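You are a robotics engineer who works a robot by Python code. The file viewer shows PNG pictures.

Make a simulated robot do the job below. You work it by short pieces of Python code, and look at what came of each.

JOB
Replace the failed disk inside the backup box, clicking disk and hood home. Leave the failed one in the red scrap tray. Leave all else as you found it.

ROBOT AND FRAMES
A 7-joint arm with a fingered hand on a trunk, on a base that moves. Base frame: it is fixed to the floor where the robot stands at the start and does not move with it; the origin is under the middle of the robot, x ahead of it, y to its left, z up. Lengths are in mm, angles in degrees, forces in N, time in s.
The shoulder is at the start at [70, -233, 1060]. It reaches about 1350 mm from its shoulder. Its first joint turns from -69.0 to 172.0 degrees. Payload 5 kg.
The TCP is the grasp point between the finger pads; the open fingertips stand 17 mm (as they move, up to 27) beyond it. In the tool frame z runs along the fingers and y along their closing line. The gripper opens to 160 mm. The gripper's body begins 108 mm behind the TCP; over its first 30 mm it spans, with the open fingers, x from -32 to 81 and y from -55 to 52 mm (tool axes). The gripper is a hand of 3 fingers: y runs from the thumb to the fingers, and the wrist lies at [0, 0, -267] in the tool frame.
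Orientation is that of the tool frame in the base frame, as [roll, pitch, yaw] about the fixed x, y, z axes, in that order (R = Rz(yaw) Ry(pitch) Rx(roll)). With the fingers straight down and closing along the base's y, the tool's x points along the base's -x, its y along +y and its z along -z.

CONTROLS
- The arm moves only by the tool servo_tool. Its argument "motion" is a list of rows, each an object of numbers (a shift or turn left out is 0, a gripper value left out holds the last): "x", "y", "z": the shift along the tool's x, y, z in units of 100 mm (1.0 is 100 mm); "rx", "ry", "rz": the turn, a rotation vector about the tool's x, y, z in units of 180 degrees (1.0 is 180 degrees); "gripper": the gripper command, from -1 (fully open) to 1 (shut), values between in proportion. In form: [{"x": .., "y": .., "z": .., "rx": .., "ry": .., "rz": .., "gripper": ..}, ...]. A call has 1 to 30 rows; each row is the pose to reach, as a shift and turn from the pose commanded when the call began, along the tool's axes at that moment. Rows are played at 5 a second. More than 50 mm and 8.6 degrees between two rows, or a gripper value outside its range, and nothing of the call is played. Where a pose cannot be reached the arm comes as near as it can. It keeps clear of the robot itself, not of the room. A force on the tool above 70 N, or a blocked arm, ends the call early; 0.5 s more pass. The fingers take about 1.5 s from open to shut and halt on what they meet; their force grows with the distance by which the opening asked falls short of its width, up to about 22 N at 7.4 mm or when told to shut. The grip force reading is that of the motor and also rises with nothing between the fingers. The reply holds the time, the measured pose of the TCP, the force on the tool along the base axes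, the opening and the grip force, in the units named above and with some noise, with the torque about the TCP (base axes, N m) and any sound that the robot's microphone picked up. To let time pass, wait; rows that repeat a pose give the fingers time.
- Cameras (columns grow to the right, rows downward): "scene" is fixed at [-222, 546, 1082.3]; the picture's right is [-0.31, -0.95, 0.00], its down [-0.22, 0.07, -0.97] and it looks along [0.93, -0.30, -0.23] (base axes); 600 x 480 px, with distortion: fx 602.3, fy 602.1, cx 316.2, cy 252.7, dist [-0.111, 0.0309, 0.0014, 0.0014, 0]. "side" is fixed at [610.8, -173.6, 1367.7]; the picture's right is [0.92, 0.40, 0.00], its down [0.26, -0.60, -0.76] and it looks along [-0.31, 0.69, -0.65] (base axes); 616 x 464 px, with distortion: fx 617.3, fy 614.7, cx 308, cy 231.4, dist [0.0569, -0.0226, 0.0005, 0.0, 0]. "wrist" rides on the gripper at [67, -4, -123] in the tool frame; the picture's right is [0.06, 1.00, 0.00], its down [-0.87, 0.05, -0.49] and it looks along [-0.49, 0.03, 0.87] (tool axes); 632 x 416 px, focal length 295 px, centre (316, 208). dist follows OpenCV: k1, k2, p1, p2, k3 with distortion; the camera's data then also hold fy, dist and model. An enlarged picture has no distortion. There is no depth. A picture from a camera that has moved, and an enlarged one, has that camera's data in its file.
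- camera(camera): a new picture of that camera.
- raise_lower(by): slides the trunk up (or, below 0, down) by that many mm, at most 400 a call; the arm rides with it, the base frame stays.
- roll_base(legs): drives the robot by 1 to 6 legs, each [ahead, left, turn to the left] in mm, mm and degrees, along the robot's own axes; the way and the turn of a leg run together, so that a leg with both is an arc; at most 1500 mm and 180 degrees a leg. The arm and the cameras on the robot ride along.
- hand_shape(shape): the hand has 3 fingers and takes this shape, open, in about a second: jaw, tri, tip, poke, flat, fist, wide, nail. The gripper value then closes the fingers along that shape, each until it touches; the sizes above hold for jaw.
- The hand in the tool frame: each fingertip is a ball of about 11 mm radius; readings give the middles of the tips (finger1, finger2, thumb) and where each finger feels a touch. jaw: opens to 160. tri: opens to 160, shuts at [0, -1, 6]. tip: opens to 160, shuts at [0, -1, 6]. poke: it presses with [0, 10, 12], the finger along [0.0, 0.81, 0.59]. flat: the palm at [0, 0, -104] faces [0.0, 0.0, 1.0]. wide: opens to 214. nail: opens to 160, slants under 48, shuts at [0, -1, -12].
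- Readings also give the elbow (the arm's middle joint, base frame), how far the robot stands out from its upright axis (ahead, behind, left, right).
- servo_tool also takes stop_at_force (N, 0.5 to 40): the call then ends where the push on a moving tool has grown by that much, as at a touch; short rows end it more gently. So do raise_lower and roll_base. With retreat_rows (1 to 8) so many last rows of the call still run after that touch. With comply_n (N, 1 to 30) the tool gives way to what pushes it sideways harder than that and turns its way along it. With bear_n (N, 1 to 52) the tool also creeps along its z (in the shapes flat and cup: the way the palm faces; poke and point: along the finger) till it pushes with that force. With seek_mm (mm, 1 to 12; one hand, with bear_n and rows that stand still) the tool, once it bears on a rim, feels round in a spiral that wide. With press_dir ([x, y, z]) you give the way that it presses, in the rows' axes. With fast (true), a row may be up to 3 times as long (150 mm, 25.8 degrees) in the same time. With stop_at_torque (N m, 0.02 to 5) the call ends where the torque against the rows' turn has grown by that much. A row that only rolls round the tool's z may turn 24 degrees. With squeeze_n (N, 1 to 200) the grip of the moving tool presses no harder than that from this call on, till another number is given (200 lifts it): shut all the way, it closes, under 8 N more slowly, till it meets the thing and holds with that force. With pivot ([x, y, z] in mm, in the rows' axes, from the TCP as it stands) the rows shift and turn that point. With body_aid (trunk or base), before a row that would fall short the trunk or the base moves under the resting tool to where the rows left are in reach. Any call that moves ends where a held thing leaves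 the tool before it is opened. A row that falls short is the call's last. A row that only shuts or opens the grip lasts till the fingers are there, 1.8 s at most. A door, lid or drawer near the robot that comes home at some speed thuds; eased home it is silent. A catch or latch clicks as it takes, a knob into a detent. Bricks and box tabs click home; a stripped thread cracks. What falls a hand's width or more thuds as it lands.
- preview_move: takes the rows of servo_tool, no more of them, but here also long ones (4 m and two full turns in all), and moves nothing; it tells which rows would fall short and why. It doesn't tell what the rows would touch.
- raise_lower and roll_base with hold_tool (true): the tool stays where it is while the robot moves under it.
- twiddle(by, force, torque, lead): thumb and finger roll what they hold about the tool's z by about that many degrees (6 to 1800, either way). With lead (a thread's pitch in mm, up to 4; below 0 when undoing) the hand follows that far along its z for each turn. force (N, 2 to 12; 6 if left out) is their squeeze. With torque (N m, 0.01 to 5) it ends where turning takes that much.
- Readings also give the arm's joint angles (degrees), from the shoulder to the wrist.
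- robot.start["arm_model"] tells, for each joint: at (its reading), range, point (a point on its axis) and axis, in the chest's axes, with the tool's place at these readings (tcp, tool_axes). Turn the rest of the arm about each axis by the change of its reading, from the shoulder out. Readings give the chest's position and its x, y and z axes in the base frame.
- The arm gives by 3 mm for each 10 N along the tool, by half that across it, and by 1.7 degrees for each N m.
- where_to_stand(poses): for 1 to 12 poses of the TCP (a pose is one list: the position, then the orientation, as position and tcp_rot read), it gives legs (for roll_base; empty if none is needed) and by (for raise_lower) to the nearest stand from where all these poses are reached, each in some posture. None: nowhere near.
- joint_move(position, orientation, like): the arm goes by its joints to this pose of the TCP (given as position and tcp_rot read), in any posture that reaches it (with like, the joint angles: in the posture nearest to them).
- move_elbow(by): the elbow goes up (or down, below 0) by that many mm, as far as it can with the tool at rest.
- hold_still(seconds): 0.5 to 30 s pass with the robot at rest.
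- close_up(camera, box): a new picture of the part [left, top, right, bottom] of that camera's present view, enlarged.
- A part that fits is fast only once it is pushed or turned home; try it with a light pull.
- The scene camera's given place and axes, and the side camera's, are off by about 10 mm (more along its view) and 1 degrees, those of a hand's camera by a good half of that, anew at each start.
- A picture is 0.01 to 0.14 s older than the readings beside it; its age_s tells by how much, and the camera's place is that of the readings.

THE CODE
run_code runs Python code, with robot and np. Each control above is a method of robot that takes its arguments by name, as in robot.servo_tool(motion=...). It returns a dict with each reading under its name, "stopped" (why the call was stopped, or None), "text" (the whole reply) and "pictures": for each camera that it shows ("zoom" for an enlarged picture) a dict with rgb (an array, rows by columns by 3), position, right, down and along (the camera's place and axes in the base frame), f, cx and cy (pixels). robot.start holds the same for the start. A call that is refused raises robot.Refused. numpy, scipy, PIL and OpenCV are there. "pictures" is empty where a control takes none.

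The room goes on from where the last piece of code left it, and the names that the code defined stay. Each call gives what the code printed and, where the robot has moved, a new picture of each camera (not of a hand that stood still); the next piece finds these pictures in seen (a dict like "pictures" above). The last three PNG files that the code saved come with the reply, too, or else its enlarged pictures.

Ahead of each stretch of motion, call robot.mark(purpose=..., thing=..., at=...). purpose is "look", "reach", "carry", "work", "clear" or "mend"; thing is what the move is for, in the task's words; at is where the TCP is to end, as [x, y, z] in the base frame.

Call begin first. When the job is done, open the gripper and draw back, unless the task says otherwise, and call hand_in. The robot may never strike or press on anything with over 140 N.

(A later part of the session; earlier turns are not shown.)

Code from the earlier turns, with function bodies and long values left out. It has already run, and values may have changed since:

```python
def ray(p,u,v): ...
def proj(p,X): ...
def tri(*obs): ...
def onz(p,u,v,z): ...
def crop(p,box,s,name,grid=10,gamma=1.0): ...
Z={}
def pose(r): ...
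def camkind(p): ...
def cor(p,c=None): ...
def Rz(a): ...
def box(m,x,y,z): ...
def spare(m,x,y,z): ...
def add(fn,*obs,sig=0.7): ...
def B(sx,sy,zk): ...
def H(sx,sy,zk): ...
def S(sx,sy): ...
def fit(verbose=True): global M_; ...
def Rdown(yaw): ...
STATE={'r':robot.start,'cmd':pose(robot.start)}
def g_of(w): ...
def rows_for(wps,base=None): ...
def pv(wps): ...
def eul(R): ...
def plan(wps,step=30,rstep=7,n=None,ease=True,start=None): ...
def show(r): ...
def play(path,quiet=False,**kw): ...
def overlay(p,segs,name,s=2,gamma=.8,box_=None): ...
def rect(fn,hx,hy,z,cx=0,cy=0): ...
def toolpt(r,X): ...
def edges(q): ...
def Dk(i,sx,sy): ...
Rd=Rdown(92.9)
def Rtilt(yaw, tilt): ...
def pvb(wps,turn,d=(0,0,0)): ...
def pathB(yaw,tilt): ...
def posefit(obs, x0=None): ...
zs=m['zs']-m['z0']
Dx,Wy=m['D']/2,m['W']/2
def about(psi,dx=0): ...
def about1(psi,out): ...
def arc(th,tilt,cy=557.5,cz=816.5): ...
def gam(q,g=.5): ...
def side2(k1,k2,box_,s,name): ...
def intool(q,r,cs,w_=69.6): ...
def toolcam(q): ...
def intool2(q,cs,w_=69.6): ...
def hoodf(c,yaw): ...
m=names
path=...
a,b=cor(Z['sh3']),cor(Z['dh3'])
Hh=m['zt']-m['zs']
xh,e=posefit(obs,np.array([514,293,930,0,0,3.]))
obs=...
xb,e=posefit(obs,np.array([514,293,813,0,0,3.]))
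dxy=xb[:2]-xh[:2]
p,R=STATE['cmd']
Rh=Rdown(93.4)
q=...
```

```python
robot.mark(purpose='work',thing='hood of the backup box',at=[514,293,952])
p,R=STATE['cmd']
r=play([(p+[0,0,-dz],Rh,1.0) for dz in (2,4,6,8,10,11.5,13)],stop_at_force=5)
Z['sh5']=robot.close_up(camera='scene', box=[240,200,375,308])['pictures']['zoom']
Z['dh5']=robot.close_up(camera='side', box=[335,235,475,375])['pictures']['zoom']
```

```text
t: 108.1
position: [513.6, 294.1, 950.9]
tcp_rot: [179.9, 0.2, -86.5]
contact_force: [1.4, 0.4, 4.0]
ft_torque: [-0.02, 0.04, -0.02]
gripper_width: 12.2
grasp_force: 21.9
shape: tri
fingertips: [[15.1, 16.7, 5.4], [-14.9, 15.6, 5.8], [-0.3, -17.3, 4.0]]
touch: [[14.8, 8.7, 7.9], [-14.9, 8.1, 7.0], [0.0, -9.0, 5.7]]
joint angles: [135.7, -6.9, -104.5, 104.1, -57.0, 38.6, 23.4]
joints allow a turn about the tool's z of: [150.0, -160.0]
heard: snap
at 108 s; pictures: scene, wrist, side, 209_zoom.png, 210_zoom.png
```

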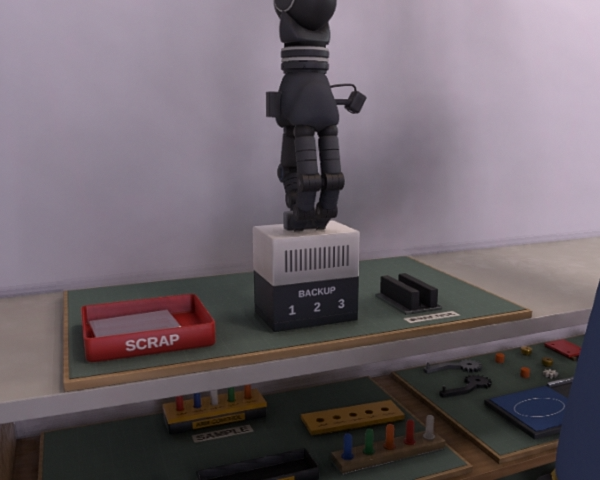

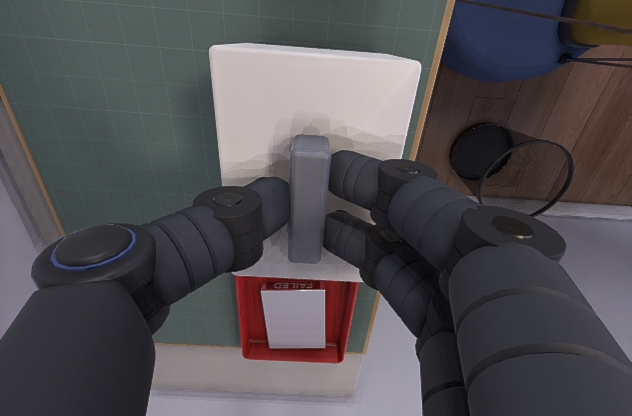

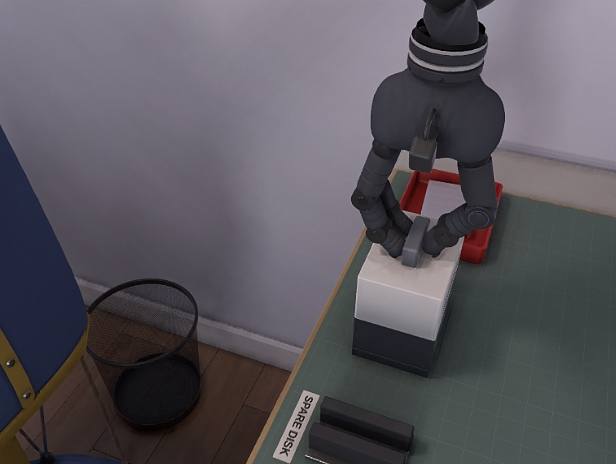

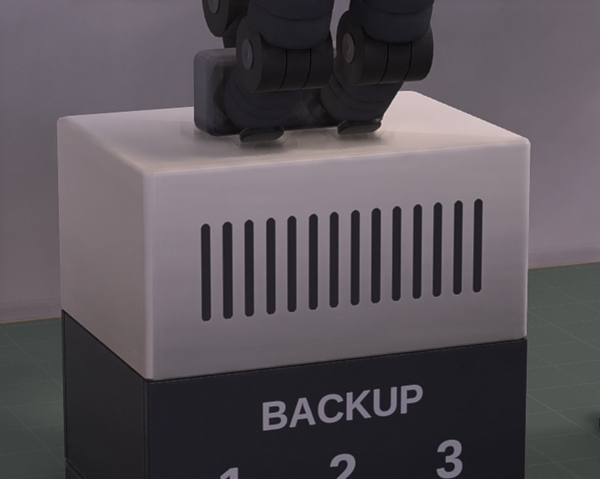

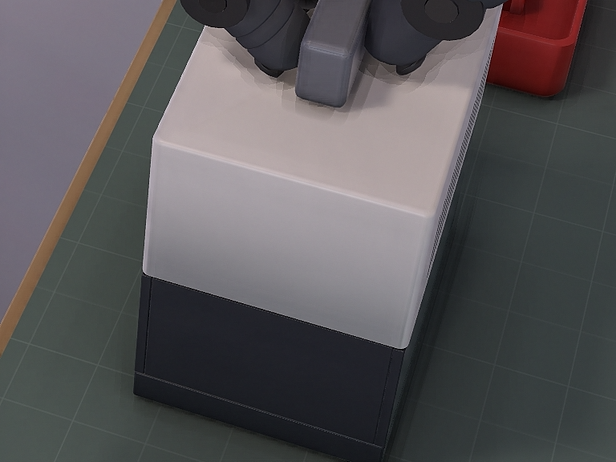

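```python
robot.mark(purpose='work',thing='hood of the backup box',at=[514,294,952])
p,R=STATE['cmd']
r=play([(p+[0,0,dz],Rh,1.0) for dz in (0.8,1.6,2.2,2.6,2.6,2.6,2.6)])
Z['sh6']=robot.close_up(camera='scene', box=[240,200,375,308])['pictures']['zoom']
side2('sh5','sh6',[30,270,570,420],2,'a.png')
```

```text
t: 109.6
position: [513.6, 294.1, 951.3]
tcp_rot: [179.9, 0.2, -86.5]
contact_force: [0.2, -1.0, -5.7]
mean force: [0.82, -0.62, -5.99]
ft_torque: [-0.05, 0.06, 0.0]
gripper_width: 11.9
grasp_force: 22.1
shape: tri
fingertips: [[15.1, 16.7, 5.4], [-14.9, 15.6, 5.8], [-0.3, -17.3, 4.0]]
touch: [[15.8, 8.4, 5.1], [-15.3, 8.2, 6.2], [-0.2, -8.4, 4.4]]
joint angles: [135.8, -6.8, -104.4, 104.2, -57.1, 38.6, 23.4]
joints allow a turn about the tool's z of: [150.0, -160.0]
at 110 s; pictures: scene, wrist, side, a.png
```

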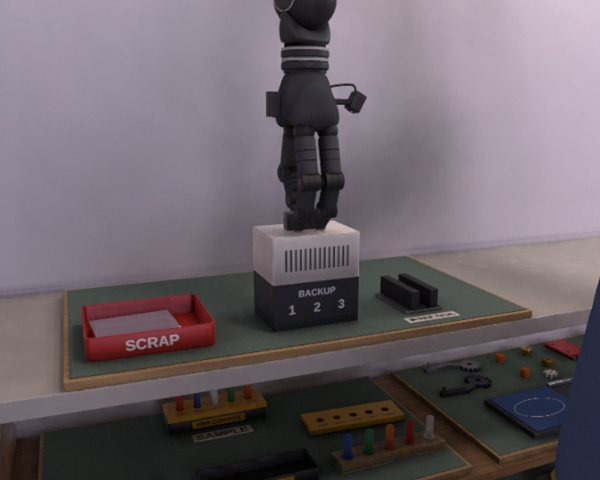

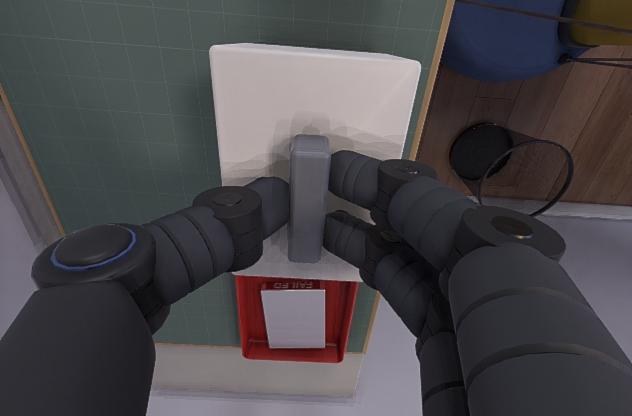

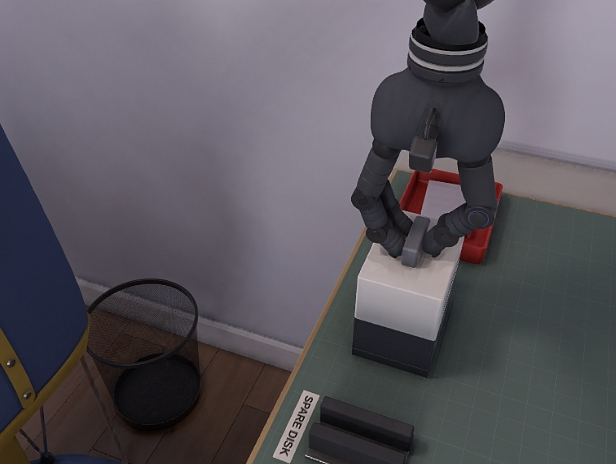

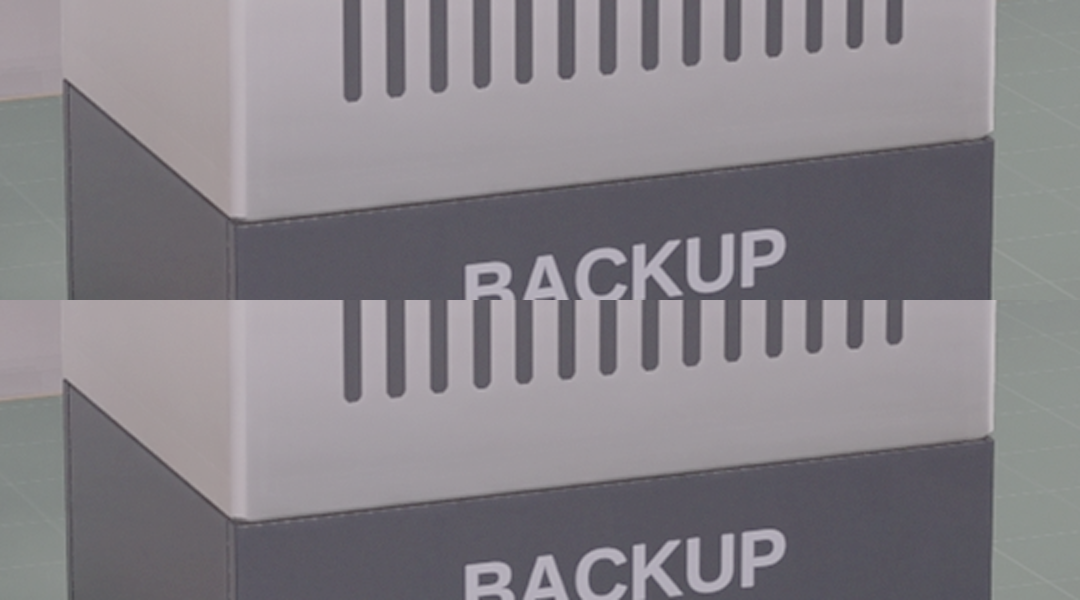

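```python
robot.mark(purpose='clear',thing='hood of the backup box',at=[470,292,1050])
p,R=STATE['cmd']
r=play([(p+[0,0,-1],Rh,1.0),(p+[0,0,-1],Rh,g_of(20)),(p+[0,0,0],Rh,g_of(30))],quiet=True);print(r['stopped'],r['gripper_width'],r.get('touch'))
path=plan([(p+[0,0,20],Rh,g_of(50)),(p+[-8,0,58],Rh,g_of(110)),([470,292,1050],Rh,-1)],step=18)
r=play(path+[path[-1]]*2)
a=robot.close_up(camera='scene', box=[60,180,480,400])
b=robot.close_up(camera='side', box=[290,150,560,464])
c=robot.close_up(camera='scene', box=[240,195,370,335])
```

```text
None 29.8 None
t: 113.9
position: [469.1, 292.3, 1049.9]
tcp_rot: [180.0, 0.3, -86.5]
contact_force: [0.2, 0.0, -0.6]
mean force: [-0.19, -0.37, -0.07]
ft_torque: [-0.02, 0.0, 0.03]
gripper_width: 159.2
grasp_force: 0.1
shape: tri
fingertips: [[15.1, 89.5, 5.8], [-14.7, 89.4, 6.5], [-0.2, -92.6, 5.3]]
joint angles: [142.4, -4.8, -98.5, 103.6, -60.3, 46.7, 23.9]
joints allow a turn about the tool's z of: [150.0, -220.0]
at 114 s; pictures: scene, wrist, side, 217_zoom.png, 218_zoom.png, 219_zoom.png
```

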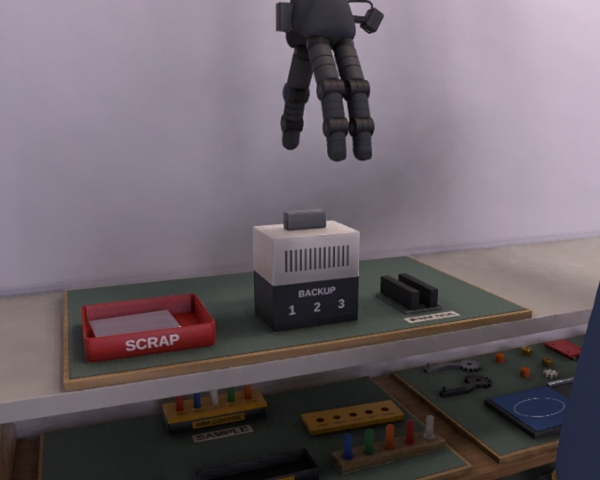

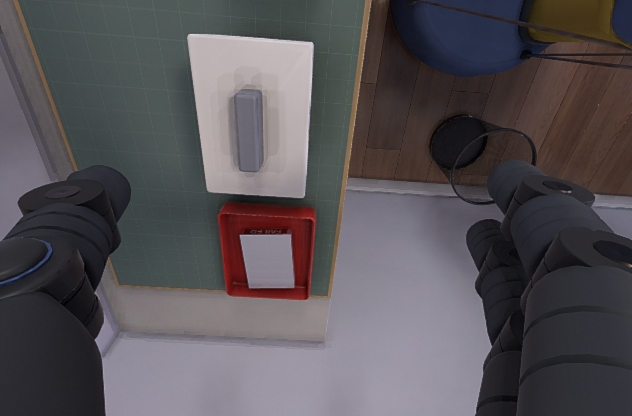

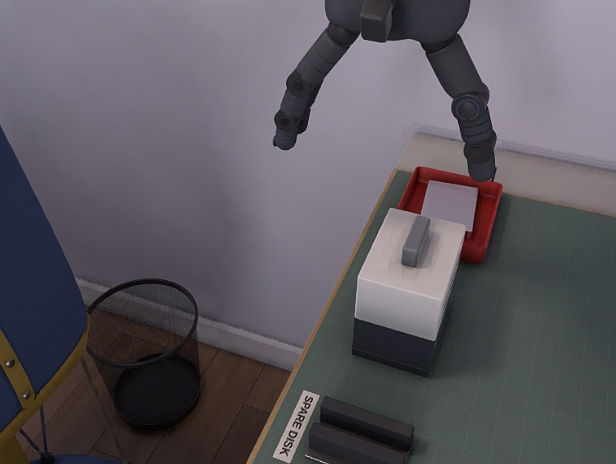

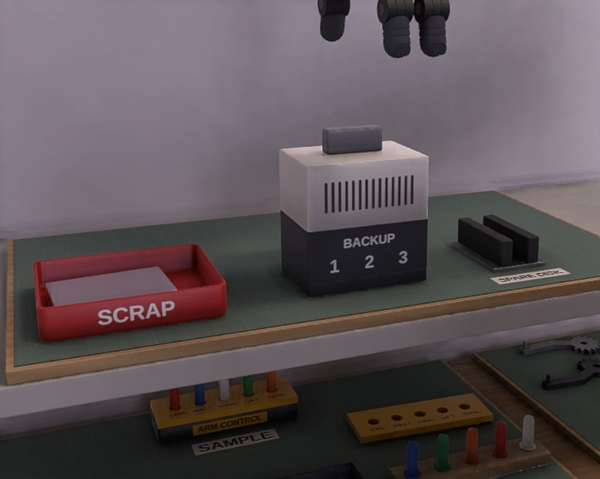

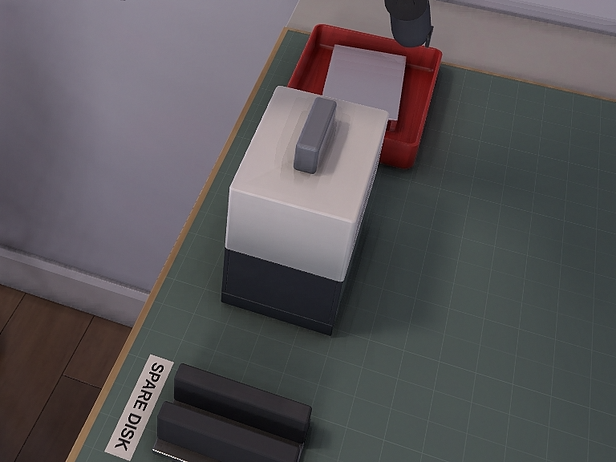

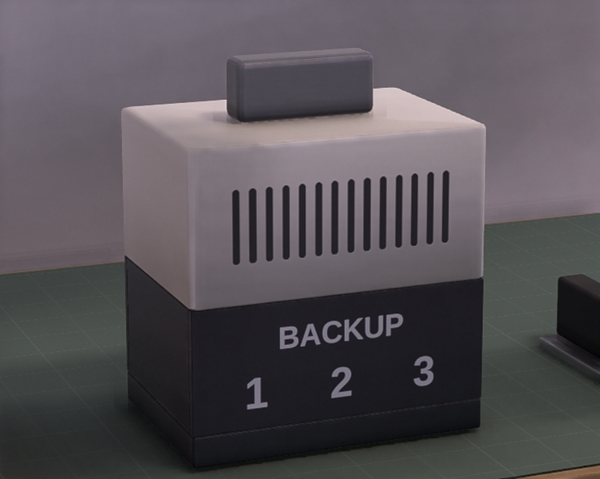

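Request:
hand_in()

```text
Handed in.
```

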